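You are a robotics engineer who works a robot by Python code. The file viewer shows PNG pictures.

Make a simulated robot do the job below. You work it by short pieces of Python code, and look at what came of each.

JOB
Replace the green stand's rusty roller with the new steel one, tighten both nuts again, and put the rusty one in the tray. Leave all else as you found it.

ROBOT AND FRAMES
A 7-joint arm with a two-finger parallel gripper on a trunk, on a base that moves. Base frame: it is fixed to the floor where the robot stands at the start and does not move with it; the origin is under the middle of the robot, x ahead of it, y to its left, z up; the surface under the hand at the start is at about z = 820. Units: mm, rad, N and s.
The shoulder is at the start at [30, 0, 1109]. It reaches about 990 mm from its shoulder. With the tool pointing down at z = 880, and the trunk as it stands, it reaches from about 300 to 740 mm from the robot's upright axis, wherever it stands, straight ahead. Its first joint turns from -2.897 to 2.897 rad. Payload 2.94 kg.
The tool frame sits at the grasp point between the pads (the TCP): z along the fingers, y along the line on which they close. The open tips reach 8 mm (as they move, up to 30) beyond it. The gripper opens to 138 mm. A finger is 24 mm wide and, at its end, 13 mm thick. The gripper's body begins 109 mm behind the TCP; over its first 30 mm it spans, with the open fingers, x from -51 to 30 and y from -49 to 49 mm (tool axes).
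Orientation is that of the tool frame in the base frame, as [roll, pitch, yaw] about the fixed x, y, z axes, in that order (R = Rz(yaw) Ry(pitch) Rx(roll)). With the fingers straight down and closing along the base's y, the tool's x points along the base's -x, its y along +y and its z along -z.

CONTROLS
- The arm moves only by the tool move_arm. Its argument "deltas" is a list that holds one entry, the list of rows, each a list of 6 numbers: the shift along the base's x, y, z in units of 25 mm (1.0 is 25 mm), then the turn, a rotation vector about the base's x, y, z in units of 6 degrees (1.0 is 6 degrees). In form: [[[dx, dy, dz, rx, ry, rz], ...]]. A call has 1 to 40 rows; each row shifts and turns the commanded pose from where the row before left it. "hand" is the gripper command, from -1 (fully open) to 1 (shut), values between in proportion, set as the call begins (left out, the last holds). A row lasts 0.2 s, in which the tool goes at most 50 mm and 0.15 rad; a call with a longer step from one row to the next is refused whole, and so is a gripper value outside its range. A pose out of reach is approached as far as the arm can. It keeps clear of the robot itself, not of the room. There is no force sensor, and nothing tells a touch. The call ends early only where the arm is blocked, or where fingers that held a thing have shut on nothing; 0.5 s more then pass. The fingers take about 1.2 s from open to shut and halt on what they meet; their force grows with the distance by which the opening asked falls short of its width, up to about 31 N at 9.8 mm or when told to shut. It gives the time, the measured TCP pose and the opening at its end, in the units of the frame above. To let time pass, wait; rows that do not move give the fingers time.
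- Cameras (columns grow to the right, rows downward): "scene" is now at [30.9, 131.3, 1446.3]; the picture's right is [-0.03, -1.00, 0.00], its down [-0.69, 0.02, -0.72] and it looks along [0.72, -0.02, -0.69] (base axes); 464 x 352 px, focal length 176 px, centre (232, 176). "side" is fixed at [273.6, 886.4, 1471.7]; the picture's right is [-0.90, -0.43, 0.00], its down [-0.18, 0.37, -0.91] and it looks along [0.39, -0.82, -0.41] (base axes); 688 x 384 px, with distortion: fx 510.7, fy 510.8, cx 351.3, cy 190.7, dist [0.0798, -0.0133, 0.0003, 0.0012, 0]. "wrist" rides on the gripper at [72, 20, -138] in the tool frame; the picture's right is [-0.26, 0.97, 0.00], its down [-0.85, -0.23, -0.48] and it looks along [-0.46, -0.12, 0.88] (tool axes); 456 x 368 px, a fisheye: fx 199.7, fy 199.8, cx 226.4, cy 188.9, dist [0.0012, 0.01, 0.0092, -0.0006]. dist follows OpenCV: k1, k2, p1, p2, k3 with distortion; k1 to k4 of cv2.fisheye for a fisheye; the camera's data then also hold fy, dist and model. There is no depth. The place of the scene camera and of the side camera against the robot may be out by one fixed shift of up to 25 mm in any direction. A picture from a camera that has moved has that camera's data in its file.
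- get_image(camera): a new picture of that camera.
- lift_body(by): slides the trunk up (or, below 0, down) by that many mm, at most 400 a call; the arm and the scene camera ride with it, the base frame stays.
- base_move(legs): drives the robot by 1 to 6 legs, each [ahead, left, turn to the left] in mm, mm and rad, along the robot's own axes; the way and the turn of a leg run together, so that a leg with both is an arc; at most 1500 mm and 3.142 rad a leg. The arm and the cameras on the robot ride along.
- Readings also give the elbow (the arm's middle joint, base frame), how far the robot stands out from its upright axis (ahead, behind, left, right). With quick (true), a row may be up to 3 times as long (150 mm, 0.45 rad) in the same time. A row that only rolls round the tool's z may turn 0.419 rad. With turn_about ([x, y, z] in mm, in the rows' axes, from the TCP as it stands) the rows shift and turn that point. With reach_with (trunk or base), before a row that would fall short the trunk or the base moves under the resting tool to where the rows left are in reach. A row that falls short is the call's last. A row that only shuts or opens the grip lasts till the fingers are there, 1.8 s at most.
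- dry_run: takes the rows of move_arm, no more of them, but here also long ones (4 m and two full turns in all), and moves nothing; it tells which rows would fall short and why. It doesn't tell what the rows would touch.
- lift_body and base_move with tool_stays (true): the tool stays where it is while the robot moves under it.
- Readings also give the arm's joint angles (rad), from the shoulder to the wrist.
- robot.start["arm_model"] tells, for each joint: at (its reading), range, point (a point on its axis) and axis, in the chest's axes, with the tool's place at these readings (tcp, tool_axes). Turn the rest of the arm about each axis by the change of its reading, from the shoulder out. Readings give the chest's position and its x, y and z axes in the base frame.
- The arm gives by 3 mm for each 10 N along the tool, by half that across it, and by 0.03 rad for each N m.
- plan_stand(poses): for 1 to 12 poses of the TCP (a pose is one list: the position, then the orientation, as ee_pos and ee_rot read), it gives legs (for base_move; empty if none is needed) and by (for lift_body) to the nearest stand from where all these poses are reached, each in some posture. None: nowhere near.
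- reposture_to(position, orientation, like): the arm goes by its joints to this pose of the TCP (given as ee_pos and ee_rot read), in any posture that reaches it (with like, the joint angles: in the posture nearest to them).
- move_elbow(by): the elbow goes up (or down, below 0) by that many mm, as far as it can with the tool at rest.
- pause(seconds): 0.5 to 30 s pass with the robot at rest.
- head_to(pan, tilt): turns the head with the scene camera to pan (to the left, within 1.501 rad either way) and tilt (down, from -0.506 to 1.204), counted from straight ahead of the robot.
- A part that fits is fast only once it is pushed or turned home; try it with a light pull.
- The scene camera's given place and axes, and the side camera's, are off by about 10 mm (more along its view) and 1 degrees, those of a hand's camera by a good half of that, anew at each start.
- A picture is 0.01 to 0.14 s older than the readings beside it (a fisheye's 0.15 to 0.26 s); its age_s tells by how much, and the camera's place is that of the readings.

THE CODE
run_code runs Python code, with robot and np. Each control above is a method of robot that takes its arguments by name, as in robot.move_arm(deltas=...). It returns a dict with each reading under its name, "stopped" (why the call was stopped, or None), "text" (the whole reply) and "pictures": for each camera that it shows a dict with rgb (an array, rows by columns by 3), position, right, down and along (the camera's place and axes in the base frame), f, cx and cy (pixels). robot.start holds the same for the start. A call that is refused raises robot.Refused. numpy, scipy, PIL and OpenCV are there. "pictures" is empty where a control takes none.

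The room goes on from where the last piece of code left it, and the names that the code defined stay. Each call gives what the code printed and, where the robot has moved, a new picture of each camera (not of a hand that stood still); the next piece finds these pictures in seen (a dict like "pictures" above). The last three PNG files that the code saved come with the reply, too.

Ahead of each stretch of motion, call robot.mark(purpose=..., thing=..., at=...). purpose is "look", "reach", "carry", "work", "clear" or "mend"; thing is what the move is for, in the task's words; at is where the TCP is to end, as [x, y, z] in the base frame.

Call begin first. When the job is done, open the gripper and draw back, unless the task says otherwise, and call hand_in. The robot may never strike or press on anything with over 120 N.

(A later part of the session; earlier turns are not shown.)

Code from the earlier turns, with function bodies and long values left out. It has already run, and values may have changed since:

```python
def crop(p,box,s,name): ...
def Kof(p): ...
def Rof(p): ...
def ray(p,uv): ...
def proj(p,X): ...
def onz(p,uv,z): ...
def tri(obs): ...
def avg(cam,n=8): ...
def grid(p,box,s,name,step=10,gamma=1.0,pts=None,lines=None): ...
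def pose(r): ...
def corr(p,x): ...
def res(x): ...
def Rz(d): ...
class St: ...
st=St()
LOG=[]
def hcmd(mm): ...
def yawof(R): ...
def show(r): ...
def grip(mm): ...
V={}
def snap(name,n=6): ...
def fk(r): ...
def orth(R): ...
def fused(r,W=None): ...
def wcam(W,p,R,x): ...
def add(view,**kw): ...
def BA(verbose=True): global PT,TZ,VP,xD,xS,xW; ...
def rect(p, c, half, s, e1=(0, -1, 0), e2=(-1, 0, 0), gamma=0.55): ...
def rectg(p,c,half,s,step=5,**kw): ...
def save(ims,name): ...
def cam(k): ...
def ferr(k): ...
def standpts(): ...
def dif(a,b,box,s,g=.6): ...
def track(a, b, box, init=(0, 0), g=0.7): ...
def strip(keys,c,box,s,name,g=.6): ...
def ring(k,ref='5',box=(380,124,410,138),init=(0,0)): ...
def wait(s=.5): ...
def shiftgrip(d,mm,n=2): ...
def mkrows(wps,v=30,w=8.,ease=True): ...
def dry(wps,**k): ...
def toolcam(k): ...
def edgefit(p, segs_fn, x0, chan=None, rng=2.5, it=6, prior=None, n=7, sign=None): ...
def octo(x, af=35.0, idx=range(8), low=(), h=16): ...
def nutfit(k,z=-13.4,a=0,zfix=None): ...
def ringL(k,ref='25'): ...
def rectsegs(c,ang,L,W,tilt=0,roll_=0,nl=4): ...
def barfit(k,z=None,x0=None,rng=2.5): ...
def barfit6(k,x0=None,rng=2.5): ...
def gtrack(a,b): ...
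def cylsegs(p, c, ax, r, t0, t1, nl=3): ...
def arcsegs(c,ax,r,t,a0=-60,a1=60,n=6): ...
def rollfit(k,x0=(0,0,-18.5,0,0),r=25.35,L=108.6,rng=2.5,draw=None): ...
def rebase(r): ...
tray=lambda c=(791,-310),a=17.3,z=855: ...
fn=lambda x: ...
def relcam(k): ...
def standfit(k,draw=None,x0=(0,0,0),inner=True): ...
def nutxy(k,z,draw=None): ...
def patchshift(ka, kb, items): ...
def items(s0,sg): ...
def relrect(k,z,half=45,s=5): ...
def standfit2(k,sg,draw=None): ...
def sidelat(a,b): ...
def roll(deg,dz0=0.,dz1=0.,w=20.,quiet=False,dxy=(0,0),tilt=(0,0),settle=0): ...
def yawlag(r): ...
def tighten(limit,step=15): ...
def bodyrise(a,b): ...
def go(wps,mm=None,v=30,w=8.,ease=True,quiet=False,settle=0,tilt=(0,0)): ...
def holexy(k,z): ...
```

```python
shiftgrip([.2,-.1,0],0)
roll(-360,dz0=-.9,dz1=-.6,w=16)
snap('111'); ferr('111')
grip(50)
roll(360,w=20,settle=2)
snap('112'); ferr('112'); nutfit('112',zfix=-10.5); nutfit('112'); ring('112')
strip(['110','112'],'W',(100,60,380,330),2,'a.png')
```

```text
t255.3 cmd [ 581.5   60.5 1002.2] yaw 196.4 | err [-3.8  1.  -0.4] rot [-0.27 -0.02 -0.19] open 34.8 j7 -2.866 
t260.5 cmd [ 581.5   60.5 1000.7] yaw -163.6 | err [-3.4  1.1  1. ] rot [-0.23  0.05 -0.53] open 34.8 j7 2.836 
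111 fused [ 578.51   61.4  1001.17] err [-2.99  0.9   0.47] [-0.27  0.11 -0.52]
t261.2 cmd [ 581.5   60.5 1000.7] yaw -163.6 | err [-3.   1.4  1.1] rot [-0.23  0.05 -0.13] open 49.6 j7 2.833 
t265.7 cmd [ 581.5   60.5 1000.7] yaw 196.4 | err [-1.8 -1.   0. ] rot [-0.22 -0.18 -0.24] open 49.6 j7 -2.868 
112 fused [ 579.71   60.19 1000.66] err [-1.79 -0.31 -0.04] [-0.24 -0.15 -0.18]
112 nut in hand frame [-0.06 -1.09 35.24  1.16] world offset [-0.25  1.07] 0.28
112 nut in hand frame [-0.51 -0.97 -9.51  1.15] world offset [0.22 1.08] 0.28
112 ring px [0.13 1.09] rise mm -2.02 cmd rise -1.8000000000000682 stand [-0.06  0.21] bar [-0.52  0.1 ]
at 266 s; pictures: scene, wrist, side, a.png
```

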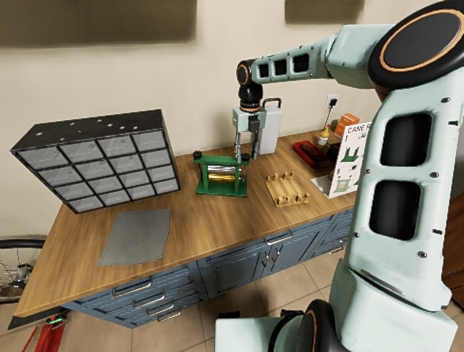

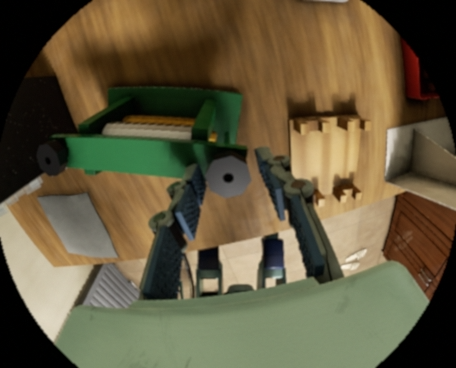

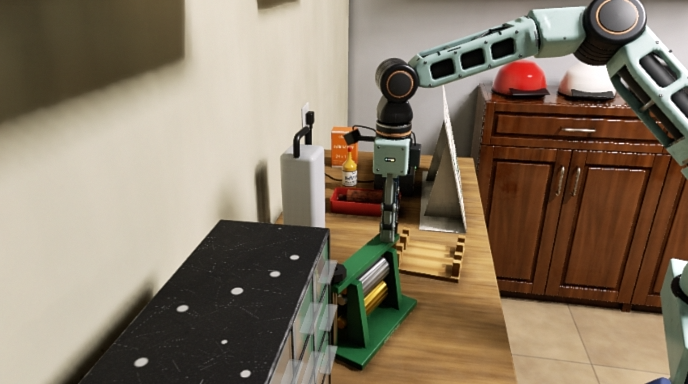

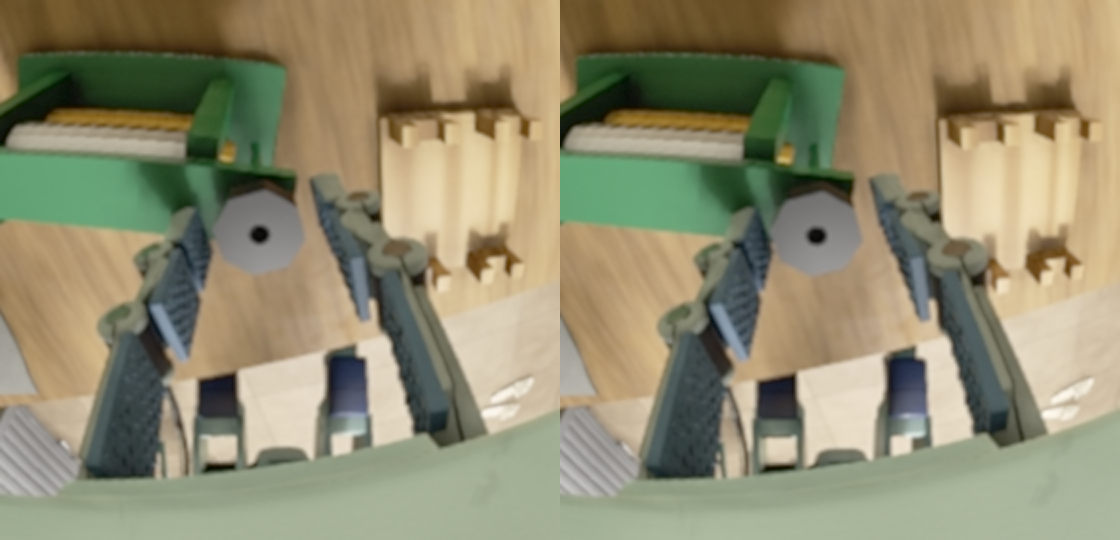

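```python
shiftgrip([-.1,.5,0],0)
roll(-300,dz0=-.6,dz1=-.4,w=16)
print('lag',yawlag(st.r))
if yawlag(st.r)<1: print(tighten(-163.6,20))
snap('113'); ferr('113'); nutfit('113',zfix=-10.5)
strip(['112','113'],'W',(100,60,380,330),2,'a.png')
```

```text
t266.9 cmd [ 581.4   61.  1000.7] yaw 196.4 | err [-2.4  1.7  0.2] rot [-0.25 -0.07 -0.13] open 34.9 j7 -2.869 
t271.3 cmd [581.4  61.  999.7] yaw -103.6 | err [-1.6  0.6  1.1] rot [ 0.09 -0.12 -0.25] open 34.9 j7 1.871 
lag -0.1732352079326347
yaw -124 lag 0.32 open 34.9 z 999.8
yaw -144 lag -0.08 open 34.9 z 1000.2
yaw -164 lag -0.20 open 34.9 z 1000.1
False
113 fused [ 579.75   60.94 1000.58] err [-1.65 -0.06  0.88] [-0.03 -0.02 -0.22]
113 nut in hand frame [ 0.67  0.28 35.49  0.03] world offset [-0.57 -0.46] 0.19
at 274 s; pictures: scene, wrist, side, a.png
```

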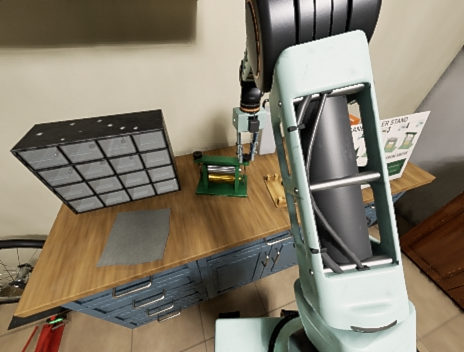

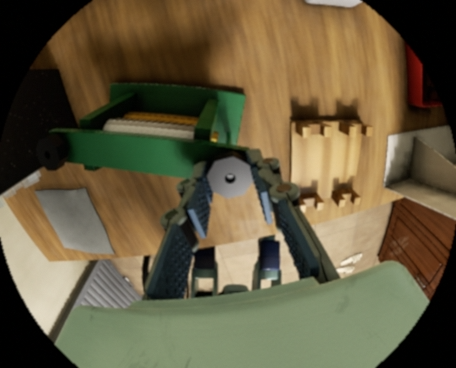

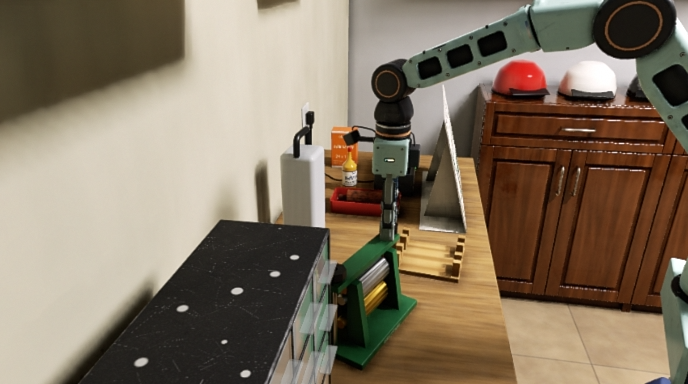

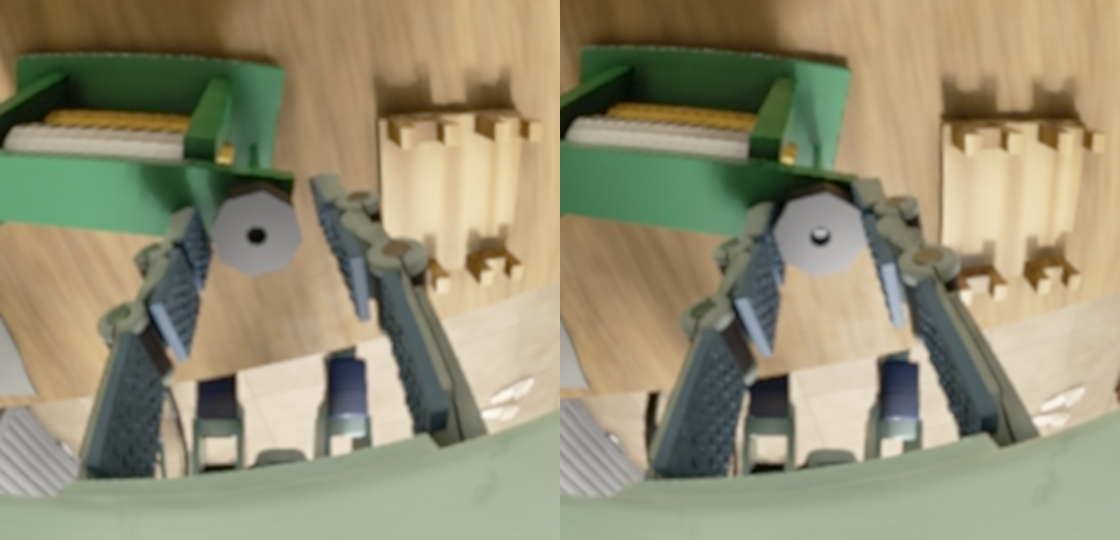

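```python
grip(50)
roll(360,w=20,settle=2)
snap('114'); ferr('114'); nutfit('114',zfix=-10.5); nutfit('114'); ring('114')
strip(['5','114'],'W',(100,60,380,330),2,'a.png')
for p,y,r in LOG[:22]: print(np.round(p,1),round(y,1),r['ee_pos'],r['opening'],round(r['time'],1), round((yawof(fused(r)[1])-y+180)%360-180,2) if 'pictures' in r else np.round(np.degrees(r['ee_rot'][2])+180-y,2)%360)
```

```text
t274.6 cmd [581.4  61.  999.7] yaw -163.6 | err [-0.  -1.1  1.5] rot [-0.09 -0.03 -0.3 ] open 49.4 j7 2.82 
t279.1 cmd [581.4  61.  999.7] yaw 196.4 | err [ 0.3 -0.8  1.9] rot [-0.3   0.09 -0.07] open 49.4 j7 -2.869 
114 fused [ 580.39   60.89 1001.18] err [-1.01 -0.11  1.48] [-0.28  0.13 -0.07]
114 nut in hand frame [-0.09 -0.85 34.74  1.34] world offset [-0.16  0.84] 0.24
114 nut in hand frame [  0.41  -0.98 -11.57   1.42] world offset [-0.67  0.82] 0.24
114 ring px [-1.07  0.65] rise mm -1.21 cmd rise -2.800000000000068 stand [-0.05  0.21] bar [-0.53  0.12]
[ 520.   55. 1075.] -60.0 [519.4, 54.8, 1071.7] 63.5 2.3 359.92
[ 565.   61. 1070.] -115.0 [563.2, 59.6, 1069.3] 63.5 4.4 0.08999999999997499
[ 580.8   62.2 1033. ] -163.6 [580.2, 61.6, 1031.3] 55.8 6.5 0.10000000000002274
[ 580.6   61.8 1002.5] -163.6 [579.9, 61.9, 1003.0] 55.8 7.8 0.10000000000002274
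[ 580.6   61.8 1002.5] -163.6 [580.0, 61.6, 1003.0] 35.2 8.6 0.10000000000002274
[ 580.6   61.8 1003. ] -73.6 [580.3, 61.3, 1003.0] 34.9 11.6 359.83
[ 580.6   61.8 1004.3] 151.4 [579.3, 61.7, 1003.5] 34.9 17.6 0.12
[ 580.6   61.8 1006. ] 196.4 [579.3, 61.4, 1003.7] 34.9 19.2 359.76
[ 580.6   61.8 1006. ] 196.4 [581.3, 61.1, 1003.5] 50.1 19.8 359.99
[ 580.6   61.8 1003.8] -163.6 [580.8, 63.8, 1000.4] 50.1 23.8 359.7
[ 580.2   60.2 1006.3] -163.6 [580.5, 62.1, 1001.2] 34.8 24.9 0.160000000000025
[ 580.2   60.2 1009.8] 196.4 [579.3, 60.3, 1004.0] 34.8 29.7 359.93
[ 580.2   60.2 1009.8] 196.4 [580.6, 61.5, 1007.1] 49.7 30.3 0.04
[ 580.2   60.2 1009.8] -163.6 [580.7, 61.0, 1006.9] 49.7 34.3 359.93
[ 579.7   60.7 1008.8] -163.6 [580.0, 60.4, 1005.7] 34.7 34.9 359.93
[ 579.7   60.7 1012. ] 196.4 [578.8, 60.7, 1010.8] 34.7 39.8 0.22
[ 579.7   60.7 1016. ] 196.4 [577.4, 61.2, 1013.3] 34.7 40.3 359.93
[440.  15. 872.] 16.4 [439.2, 12.7, 870.2] 35.2 45.9 359.91
[440.   15.  866.5] 16.4 [440.4, 13.0, 865.5] 35.2 46.7 0.02
[440.   15.  861.5] 16.4 [439.9, 13.6, 861.6] 35.2 47.6 0.08
[440.   15.  861.5] 16.4 [439.4, 14.7, 860.2] 56.6 48.4 0.08
[ 600.5  247.  1035. ] -163.6 [599.7, 247.1, 1033.8] 56.6 53.8 359.99
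at 279 s; pictures: scene, wrist, side, a.png
```

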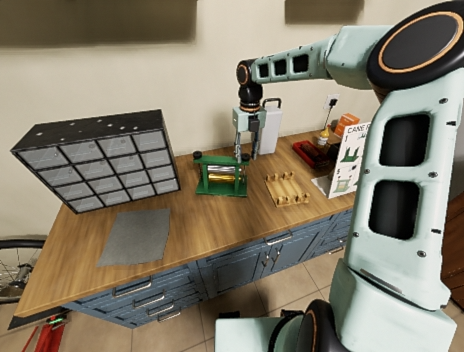

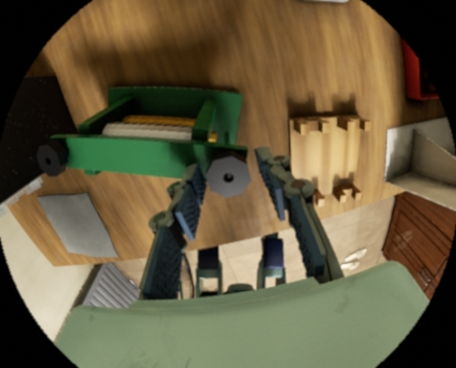

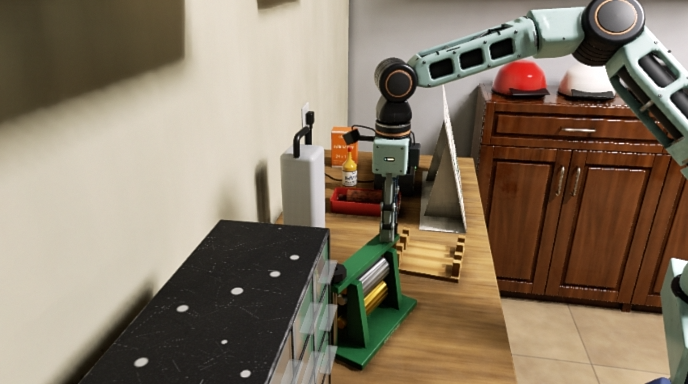

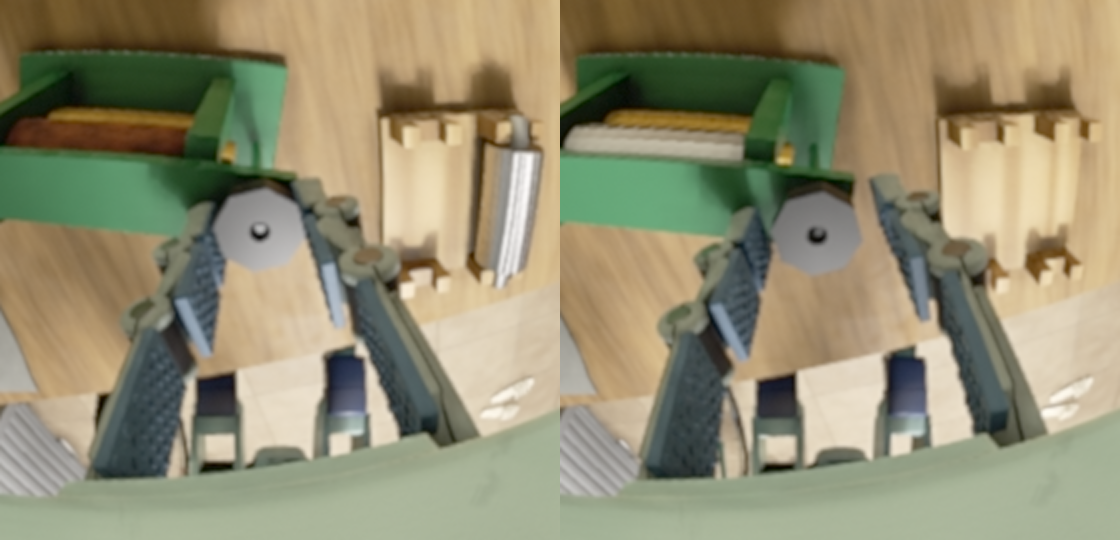

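```python
robot.mark(purpose='work',thing='right nut: tighten',at=[580,61,1000])
shiftgrip([-.4,.4,0],0)
snap('115'); ferr('115'); nutfit('115',zfix=-11)
print(tighten(46,15))
snap('116'); ferr('116'); nutfit('116',zfix=-11)
strip(['115','116'],'W',(100,60,380,330),2,'a.png')
strip(['115','116'],'D',(320,200,430,320),5,'b.png')
```

```text
t280.3 cmd [581.   61.4 999.7] yaw 196.4 | err [-1.7 -0.7  1.5] rot [-0.3   0.09 -0.07] open 35.0 j7 -2.868 
115 fused [ 578.8    60.65 1001.41] err [-2.2  -0.75  1.71] [-0.28  0.07 -0.04]
115 nut in hand frame [-0.51  0.32 35.39  0.19] world offset [ 0.58 -0.17] 0.25
yaw 181 lag -0.19 open 35.0 z 1001.2
yaw 166 lag 0.85 open 35.0 z 1000.9
yaw 151 lag 1.27 open 35.5 z 1000.6
True
116 fused [ 579.19   61.66 1001.36] err [-1.81  0.26  1.66] [0.01 0.36 1.24]
116 nut in hand frame [-0.46  0.15 34.46  3.66] world offset [ 0.33 -0.36] 0.23
at 282 s; pictures: scene, wrist, side, a.png, b.png
```

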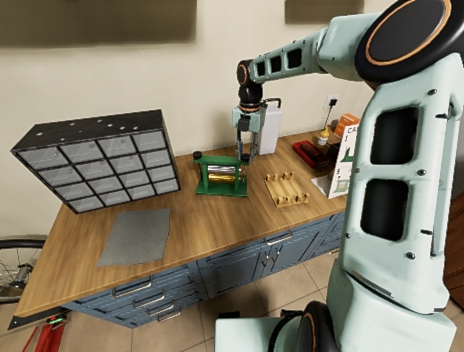

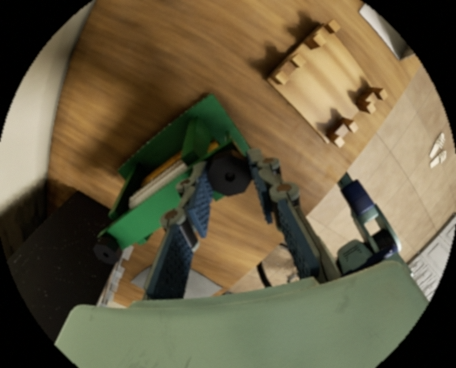

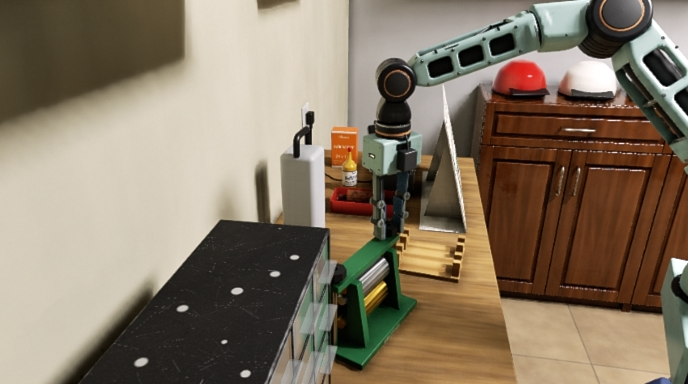

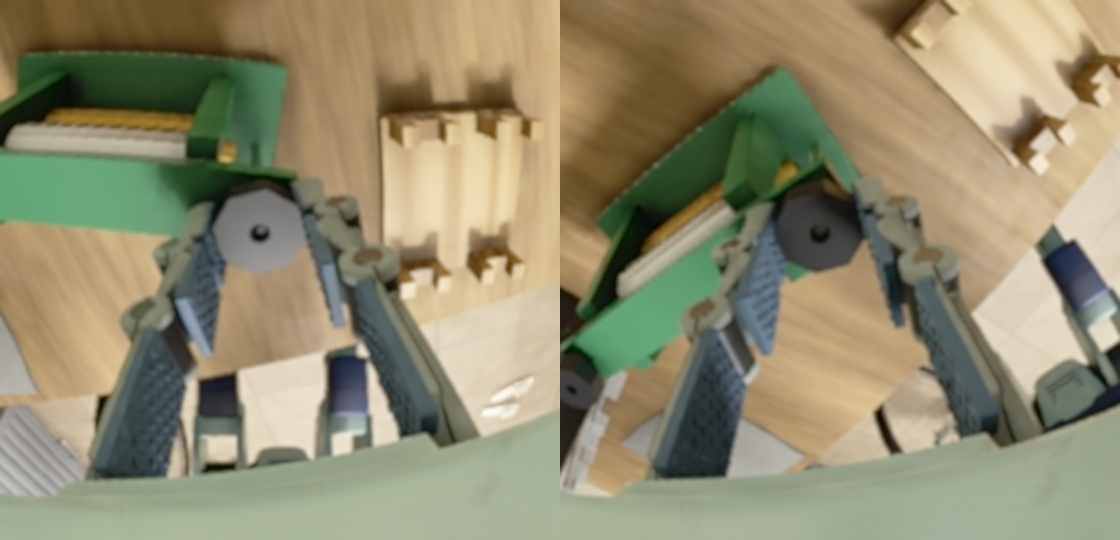

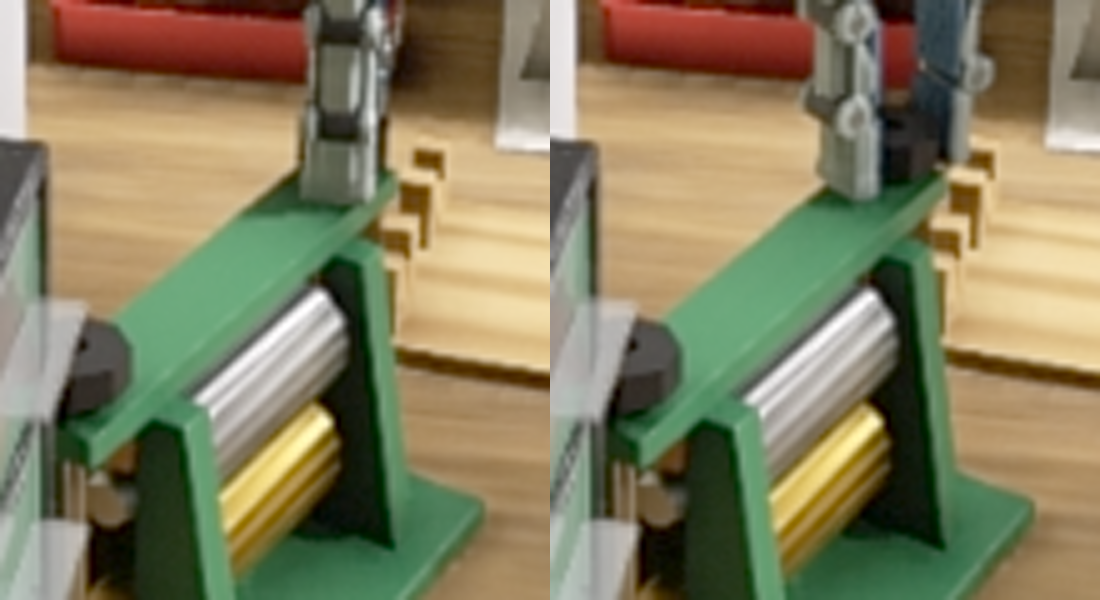

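```python
r=go(list(st.p)+[st.yaw-8],w=4,ease=False,settle=2); print('lag',yawlag(r))
snap('117'); ferr('117'); nutfit('117',zfix=-11,a=5)
for k in ['115','116','117']:
    print(k,'stand',track(V['0']['D'],V[k]['D'],(385,290,420,325)),track(V['0']['D'],V[k]['D'],(342,340,375,372)))
strip(['116','117'],'W',(160,110,300,250),4,'a.png')
```

```text
t283.3 cmd [581.   61.4 999.7] yaw 143.4 | err [-1.7 -0.2  1.1] rot [-0.09  0.13  0.62] open 36.6 j7 -2.053 
lag 0.6057149043229231
117 fused [ 579.2    61.59 1001.4 ] err [-1.8   0.19  1.7 ] [-0.09  0.25  0.63]
117 nut in hand frame [-0.47  0.07 34.48 11.56] world offset [ 0.34 -0.34] 0.29
115 stand [ 0.01 -1.02] [-0.15  0.35]
116 stand [ 0.09 -0.41] [-0.22  0.3 ]
117 stand [ 0.07 -0.31] [-0.2   0.29]
at 283 s; pictures: scene, wrist, side, a.png
```

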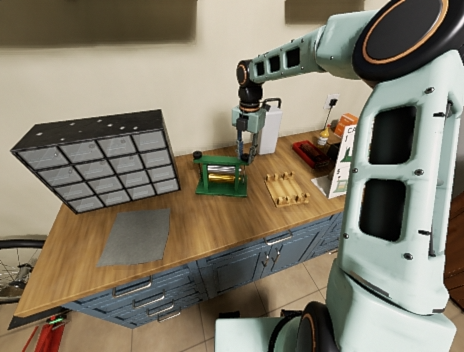

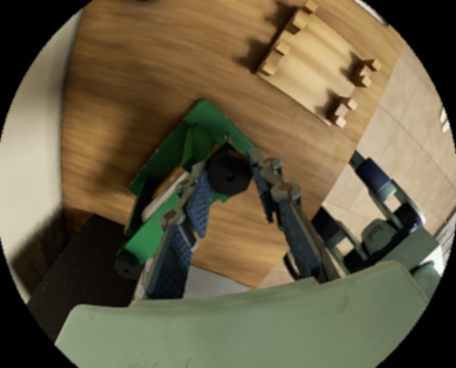

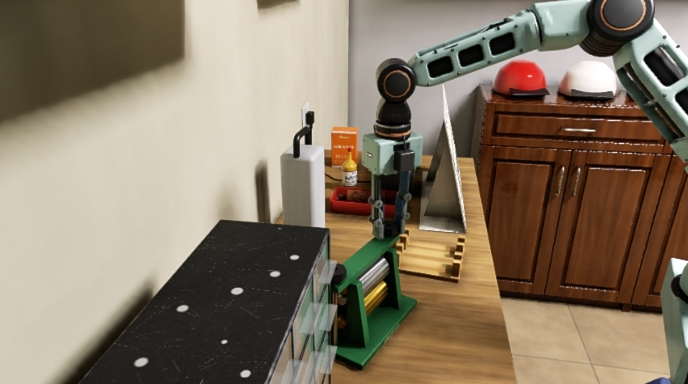

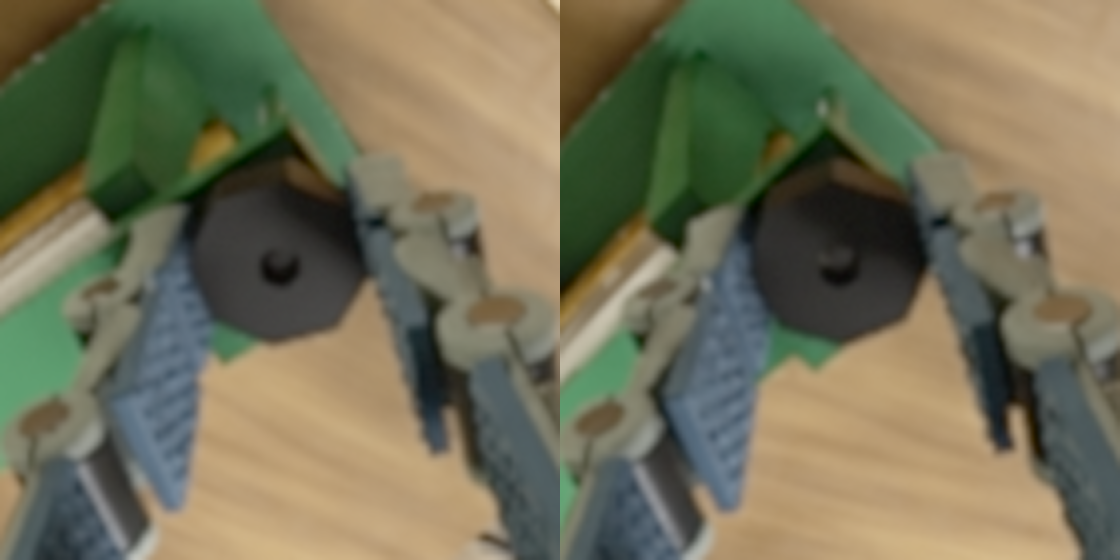

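```python
robot.mark(purpose='clear',thing='right nut',at=[581,61,1030])
grip(56)
robot.mark(purpose='reach',thing='left nut',at=[601,248,1000])
wps=[[581,61.4,1026,143.4,12],[583,78,1038,146,18],[600.5,232,1040,178,28],[602.3,248.3,1028,180,10]]
print(dry(wps))
go(wps,settle=2)
snap('118'); ferr('118'); nutfit('118',zfix=989.5-fused(V['118']['r'],V['118']['W'])[0][2])
strip(['118'],'W',(100,60,380,330),3,'a.png')
```

```text
t284.1 cmd [581.   61.4 999.7] yaw 143.4 | err [-1.2 -0.3  1.2] rot [ 0.03  0.19 -0.53] open 55.6 j7 -2.039 
12 every row is in reach
True
t287.0 cmd [ 602.3  248.3 1028. ] yaw 180.0 | err [-2.9 -1.1  0. ] rot [-0.26 -0.11 -0.52] open 55.6 j7 -2.4 
118 fused [ 600.09  246.86 1027.98] err [-2.21 -1.44 -0.02] [-0.24 -0.11 -0.51]
118 nut in hand frame [-0.58 -0.65 34.97  0.66] world offset [0.58 0.65] 0.28
at 287 s; pictures: scene, wrist, side, a.png
```

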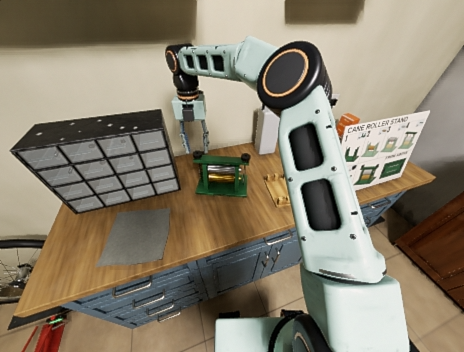

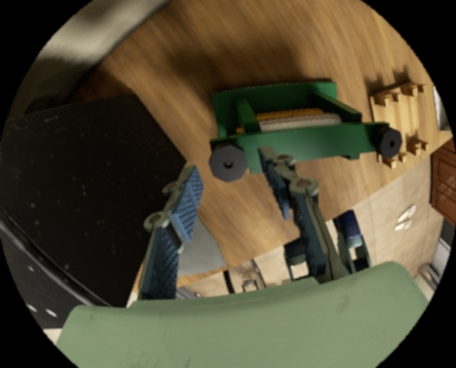

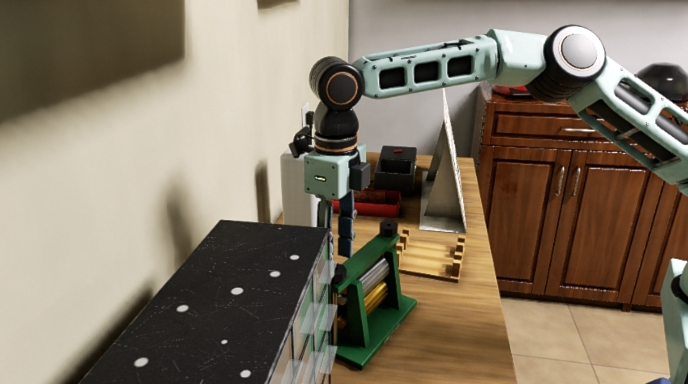

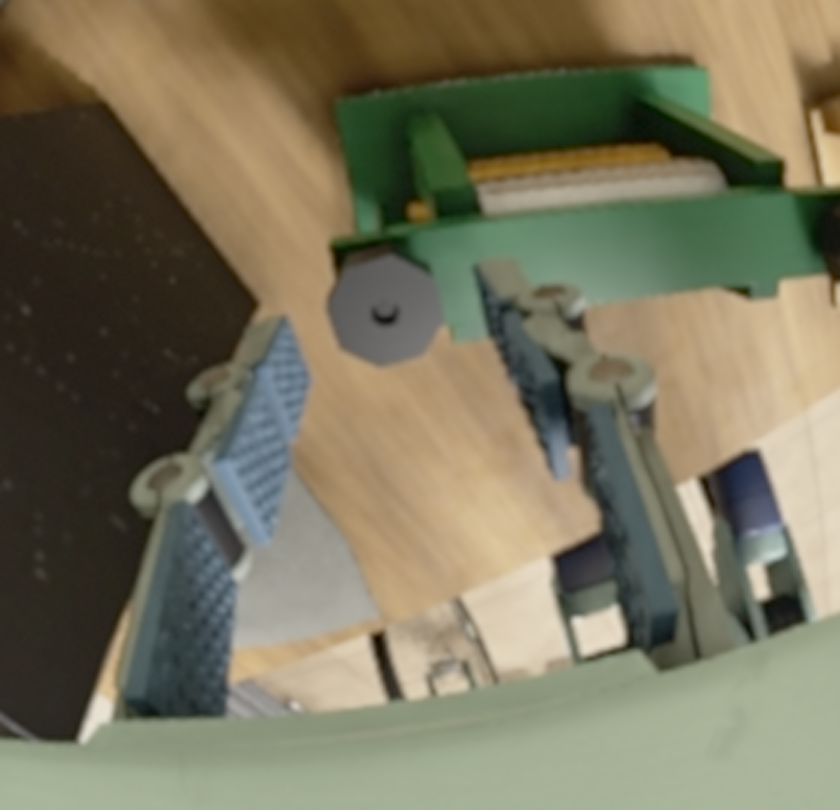

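```python
go([602.7,248.5,1000.3,180,8],settle=1)
grip(0)
snap('119'); ferr('119'); nutfit('119',zfix=-11)
robot.mark(purpose='work',thing='left nut: tighten',at=[601,248,1000])
print(tighten(90,10))
snap('120'); ferr('120'); nutfit('120',zfix=-11,a=3)
strip(['119','120'],'W',(160,110,300,250),4,'a.png')
strip(['119','120'],'D',(320,200,430,320),5,'b.png')
```

```text
t288.3 cmd [ 602.7  248.5 1000.3] yaw 180.0 | err [-3.2 -0.6  0.8] rot [-0.21 -0.11 -0.52] open 55.6 j7 -2.382 
t289.1 cmd [ 602.7  248.5 1000.3] yaw 180.0 | err [-3.1 -0.8  0.6] rot [-0.26 -0.11 -0.57] open 35.1 j7 -2.382 
119 fused [ 600.12  248.38 1000.8 ] err [-2.58 -0.12  0.5 ] [-0.26 -0.09 -0.52]
119 nut in hand frame [-0.62  0.29 35.16 -0.23] world offset [ 0.62 -0.29] 0.33
yaw 170 lag 0.77 open 35.1 z 1000.2
yaw 160 lag 1.28 open 35.1 z 1000.2
True
120 fused [ 599.98  248.55 1000.44] err [-2.72  0.05  0.14] [-0.3   0.29  1.23]
120 nut in hand frame [-0.43  0.31 34.54  1.93] world offset [ 0.3  -0.44] 0.22
at 291 s; pictures: scene, wrist, side, a.png, b.png
```

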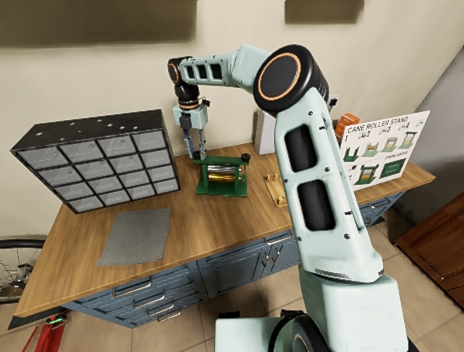

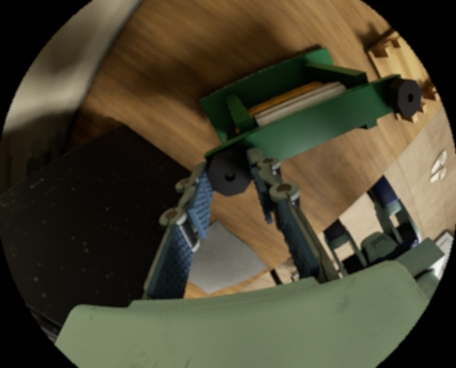

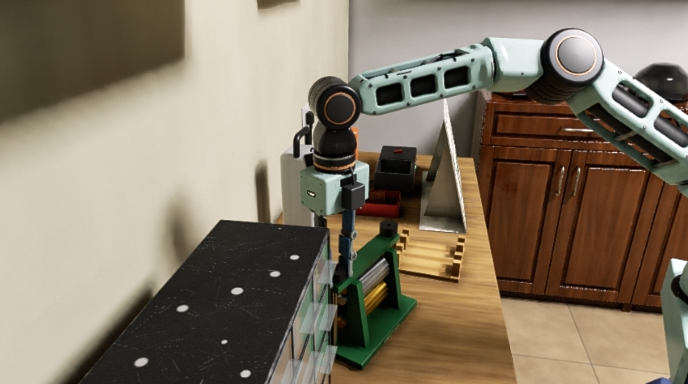

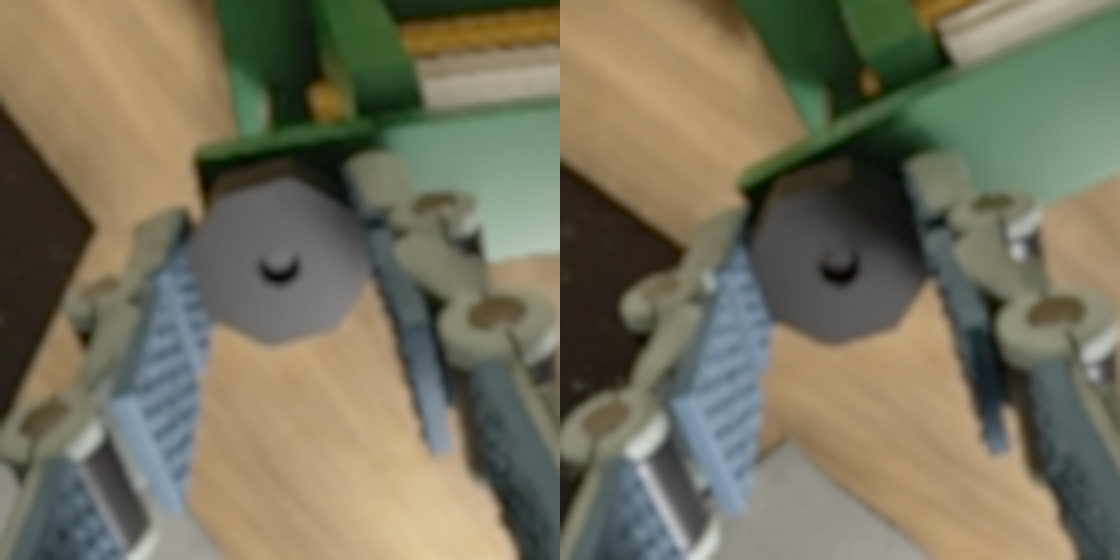

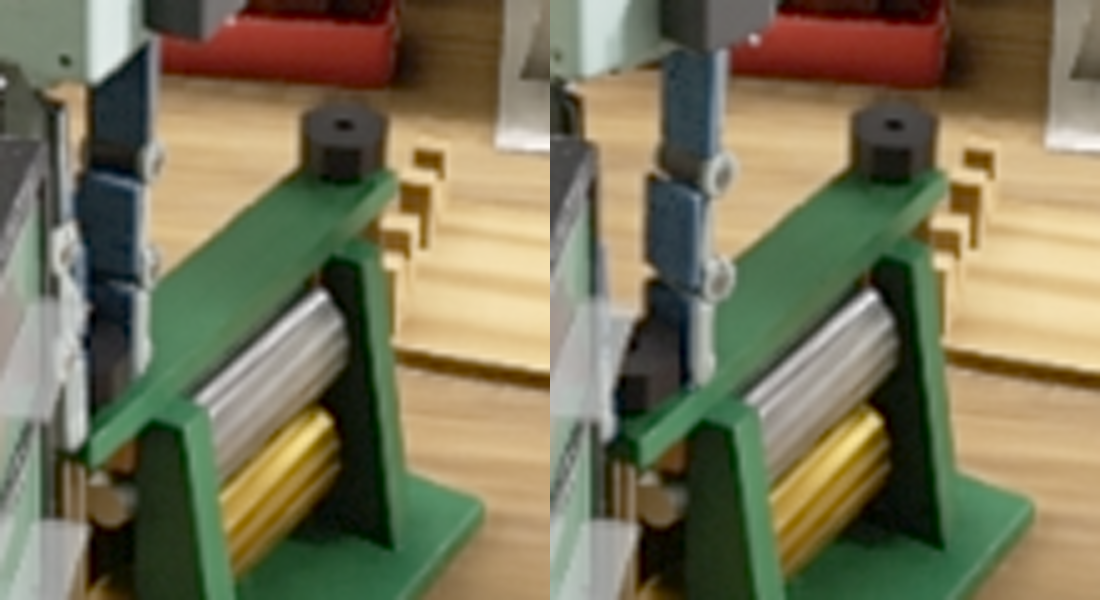

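```python
r=go(list(st.p)+[st.yaw-9],w=4,ease=False,settle=2); print('lag',yawlag(r))
snap('121'); ferr('121'); x=nutfit('121',zfix=-11,a=5); print('nut angle',st.yaw+yawlag(r)+x[3])
print('bar',track(V['119']['D'],V['121']['D'],(391,229,402,240)),'stand',track(V['119']['D'],V['121']['D'],(342,340,375,372)))
strip(['120','121'],'W',(160,110,300,250),4,'a.png')
```

```text
t292.2 cmd [ 602.7  248.5 1000.3] yaw 151.0 | err [-1.7  0.2  0.4] rot [-0.25  0.33  0.58] open 35.8 j7 -1.937 
lag 0.5855819255858989
121 fused [ 600.95  249.16 1000.64] err [-1.75  0.66  0.34] [-0.24  0.36  0.56]
121 nut in hand frame [ 0.29  0.31 34.59  5.31] world offset [-0.4  -0.13] 0.32
nut angle 156.899442255948
bar [ 0.01 -0.04] stand [ 0.   -0.02]
at 292 s; pictures: scene, wrist, side, a.png
```

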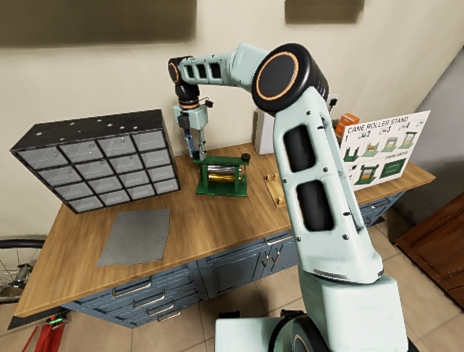

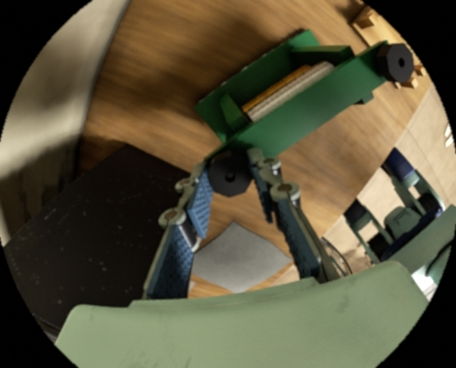

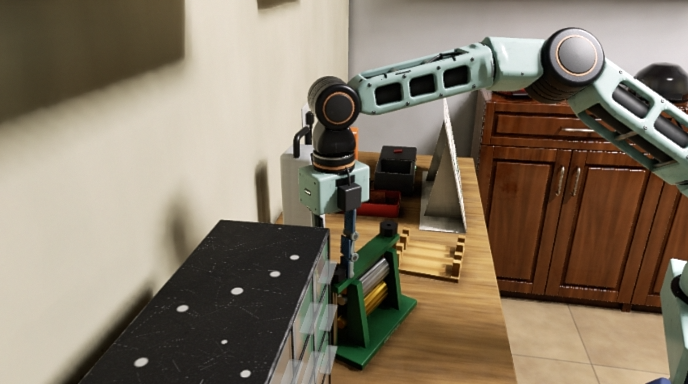

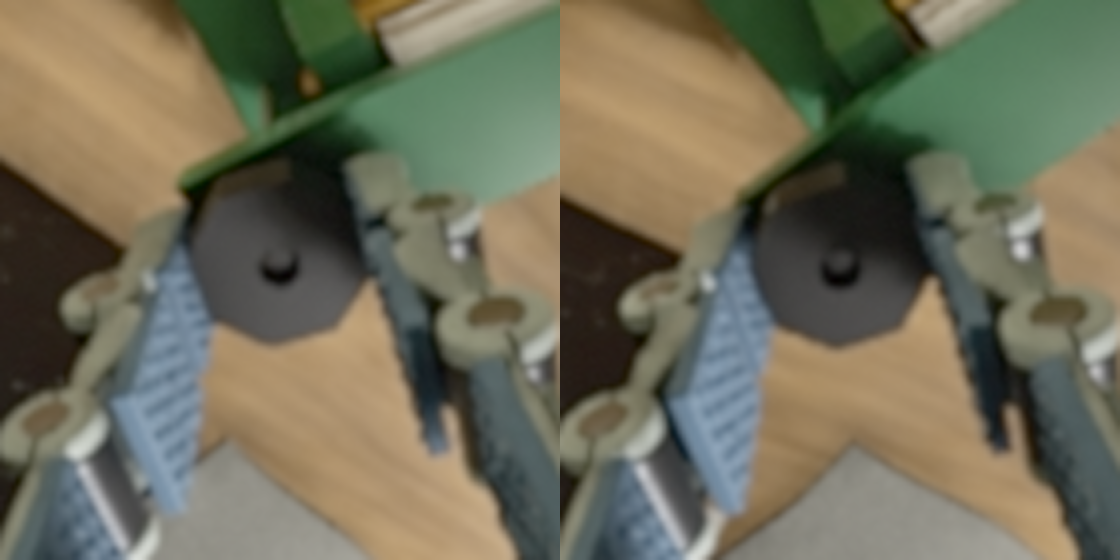

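```python
robot.mark(purpose='clear',thing='left nut',at=[490,190,1100])
grip(56)
wps=[[602.7,248.5,1030,151,12],[590,241,1062,153,20],[490,190,1100,165,26]]
print(dry(wps))
go(wps,settle=2)
snap('122')
strip(['0','122'],'D',(300,130,480,380),3,'a.png')
strip(['0','122'],'S',(0,70,464,290),2,'b.png') if False else None
import cv2
def up(im,s): return np.clip(cv2.resize((255*(im/255)**.7).astype(np.float32),None,fx=s,fy=s,interpolation=cv2.INTER_CUBIC),0,255).astype(np.uint8)
from PIL import Image
Image.fromarray(np.vstack([up(V[k]['S']['fl'][80:280,0:464],3) for k in ['0','122']])).save('b.png')
Image.fromarray(up(V['122']['W']['fl'][0:260,60:456],3)).save('c.png')
```

```text
t293.6 cmd [ 602.7  248.5 1000.3] yaw 151.0 | err [-2.8 -1.2  1.7] rot [-0.27  0.41 -0.56] open 55.7 j7 -1.92 
10 every row is in reach
True
t296.2 cmd [ 490.  190. 1100.] yaw 165.0 | err [-0.3  1.3 -0.3] rot [-0.06  0.13 -0.64] open 55.7 j7 -2.145
at 296 s; pictures: scene, wrist, side, a.png, b.png, c.png
```

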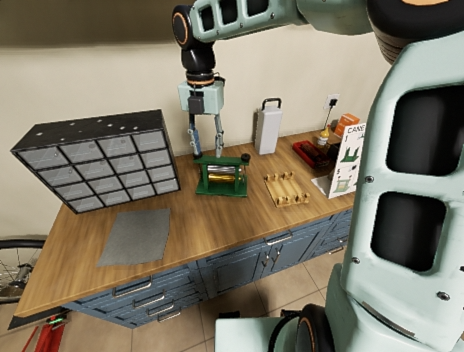

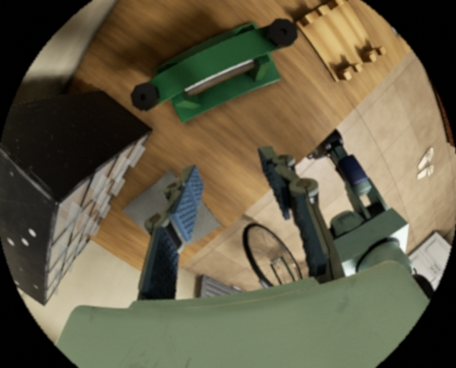

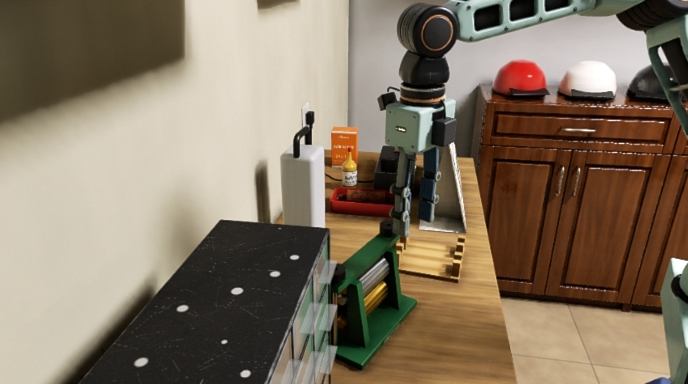

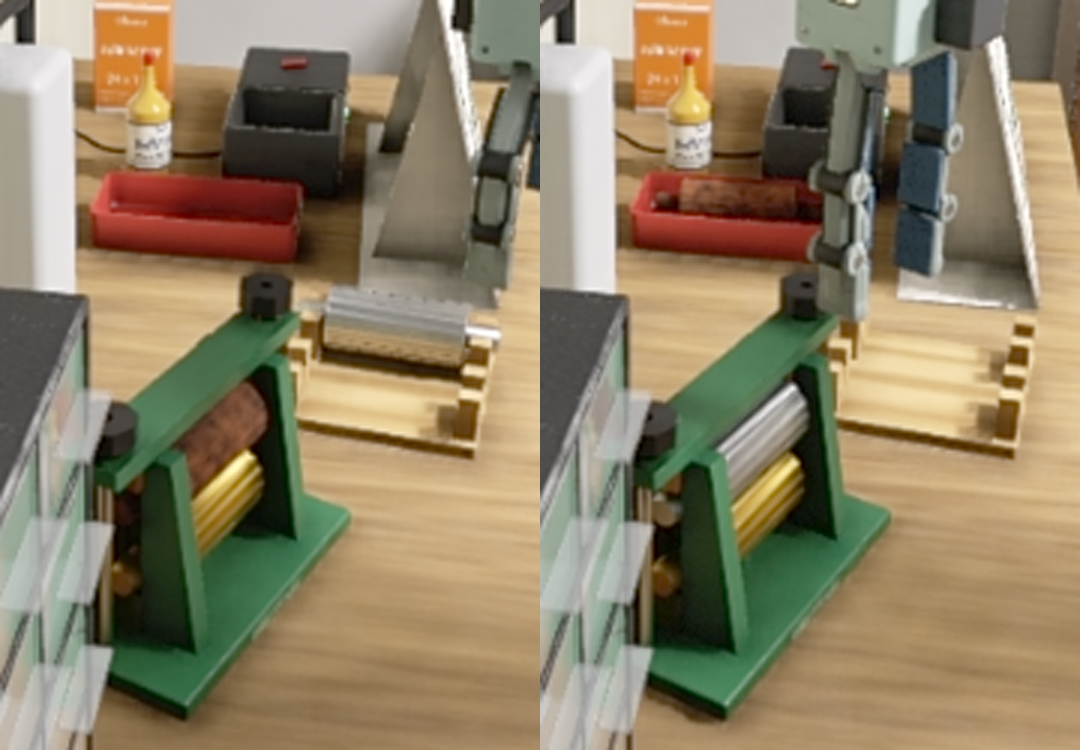

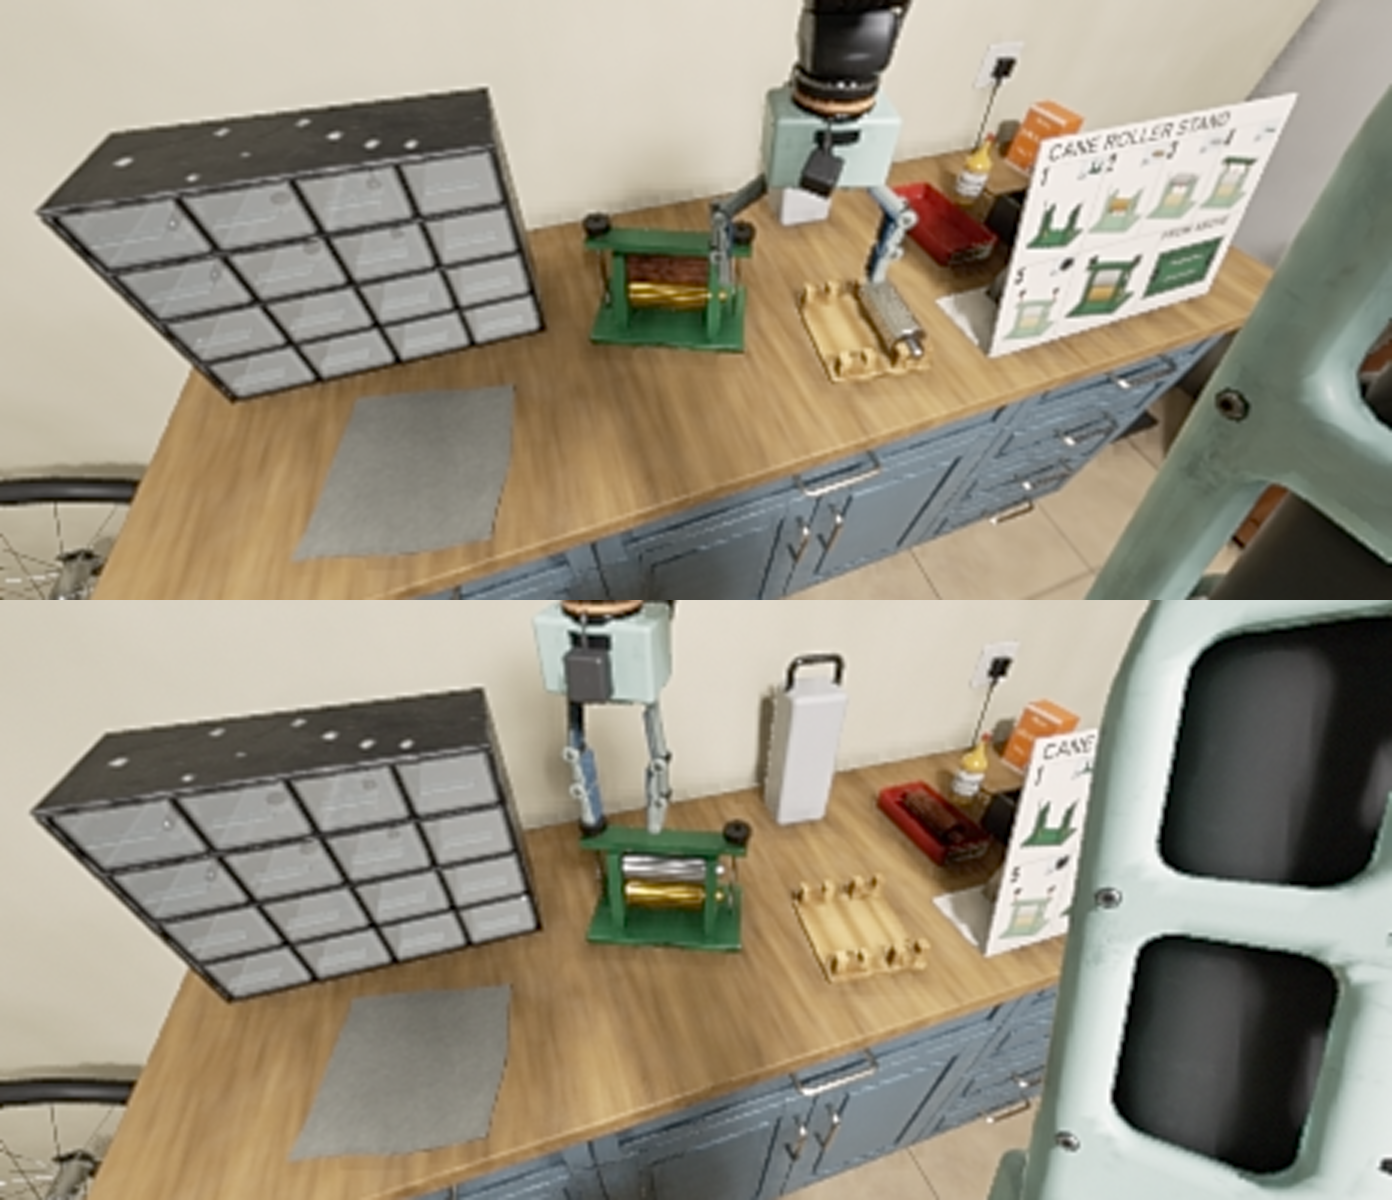

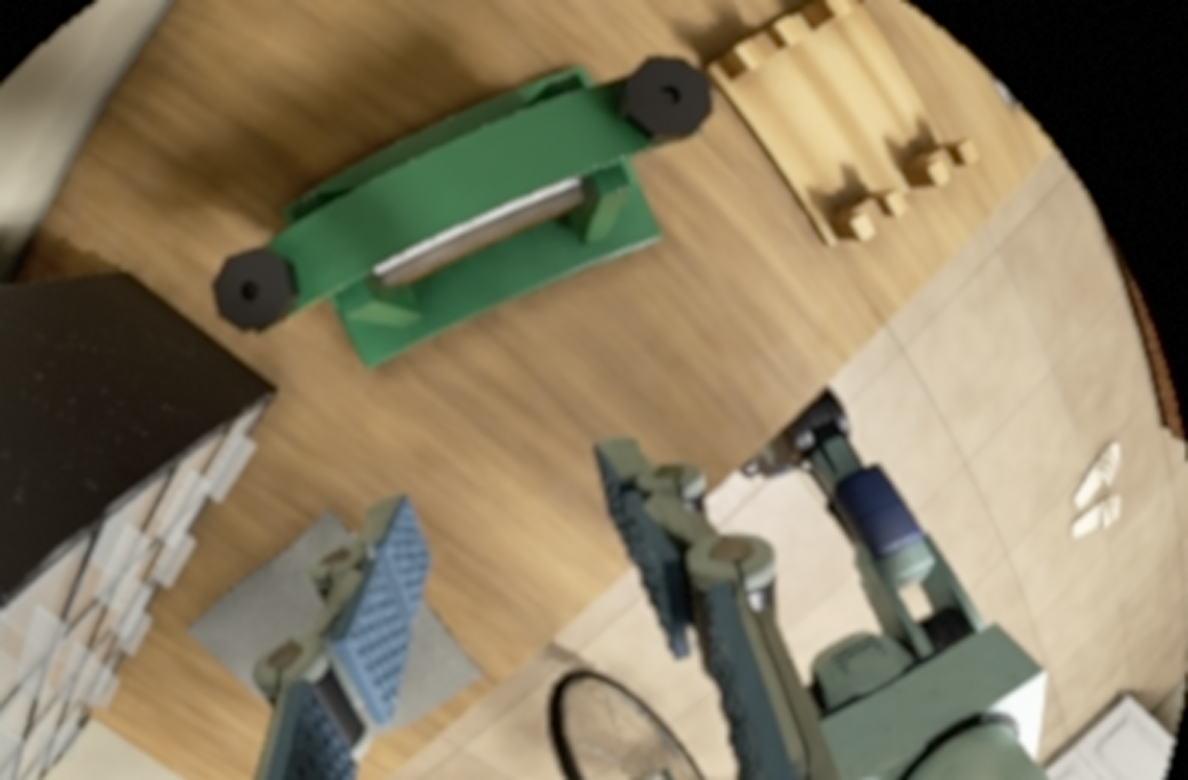

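```python
for k,pts in [('118',[(579.7,61.2)]),('121',[(579.7,61.2)]),('122',[(579.7,61.2),(600.7,248.2)])]:
    for (x0,y0) in pts:
        best=None
        for a in (146,156,166,176):
            try:
                x,e,f=edgefit(cam(k),lambda x:octo(np.r_[x[:2],989.5,x[3]],af=x[2]),[x0,y0,35,a])
                print(k,(x0,y0),np.round(x,1),round(e,2),round(f,2))
            except Exception as ex: print(ex)
for n,b in dict(leftnut=(336,262,347,284),bar=(350,250,375,272),stand=(342,340,375,372),tray=(329,185,345,216),rack=(440,262,464,284),bottle=(340,145,360,186),can=(280,122,326,200),cab=(200,218,300,300)).items():
    print(n,track(V['0']['D'],V['122']['D'],b))
```

```text
118 (579.7, 61.2) [579.7  62.8  34.7 154.4] 0.33 0.93
118 (579.7, 61.2) [579.7  62.8  34.6 154.4] 0.33 0.93
118 (579.7, 61.2) [579.7  62.7  34.6 154.6] 0.29 0.91
118 (579.7, 61.2) [579.7  62.7  34.6 155.4] 0.32 0.93
121 (579.7, 61.2) [578.9  64.2  34.7 154.5] 0.16 0.95
121 (579.7, 61.2) [579.3  62.2  37.9 156.3] 0.31 0.62
121 (579.7, 61.2) [579.3  62.1  38.  155. ] 0.37 0.62
121 (579.7, 61.2) [579.4  62.2  38.  200.4] 0.16 0.54
122 (579.7, 61.2) [578.8  62.9  34.3 154.5] 0.19 0.84
122 (579.7, 61.2) [578.9  62.9  34.3 154.6] 0.19 0.84
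122 (579.7, 61.2) [578.8  62.9  34.3 154.5] 0.19 0.84
122 (579.7, 61.2) [578.9  62.9  34.3 154.5] 0.19 0.84
122 (600.7, 248.2) [598.8 246.3  36.9 158.6] 0.49 0.91
122 (600.7, 248.2) [598.8 246.3  36.8 158.3] 0.52 0.93
122 (600.7, 248.2) [598.8 246.3  36.8 158.5] 0.52 0.93
122 (600.7, 248.2) [598.9 246.3  36.8 160.9] 0.54 0.93
leftnut [-0.23 -0.37]
bar [ 12.32 -11.23]
stand [-0.15  0.2 ]
tray [-0.36 -0.06]
rack [ 0.21 -0.1 ]
bottle [ 0.   -0.01]
can [-0.  0.]
cab [-0.06  0.02]
at 296 s; pictures: none, as the robot has not moved
```

```python
print('bar left end',track(V['0']['D'],V['122']['D'],(332,281,345,294)))
print('bar far edge',track(V['0']['D'],V['122']['D'],(345,238,368,256)))
print('bar right end+nut',track(V['0']['D'],V['121']['D'],(374,224,397,243)))
strip(['0','122'],'D',(325,212,410,305),6,'a.png')
```

```text
bar left end [-0.37  0.01]
bar far edge [-0.18 -0.25]
bar right end+nut [-0.04 -0.3 ]
at 296 s; pictures: a.png
```

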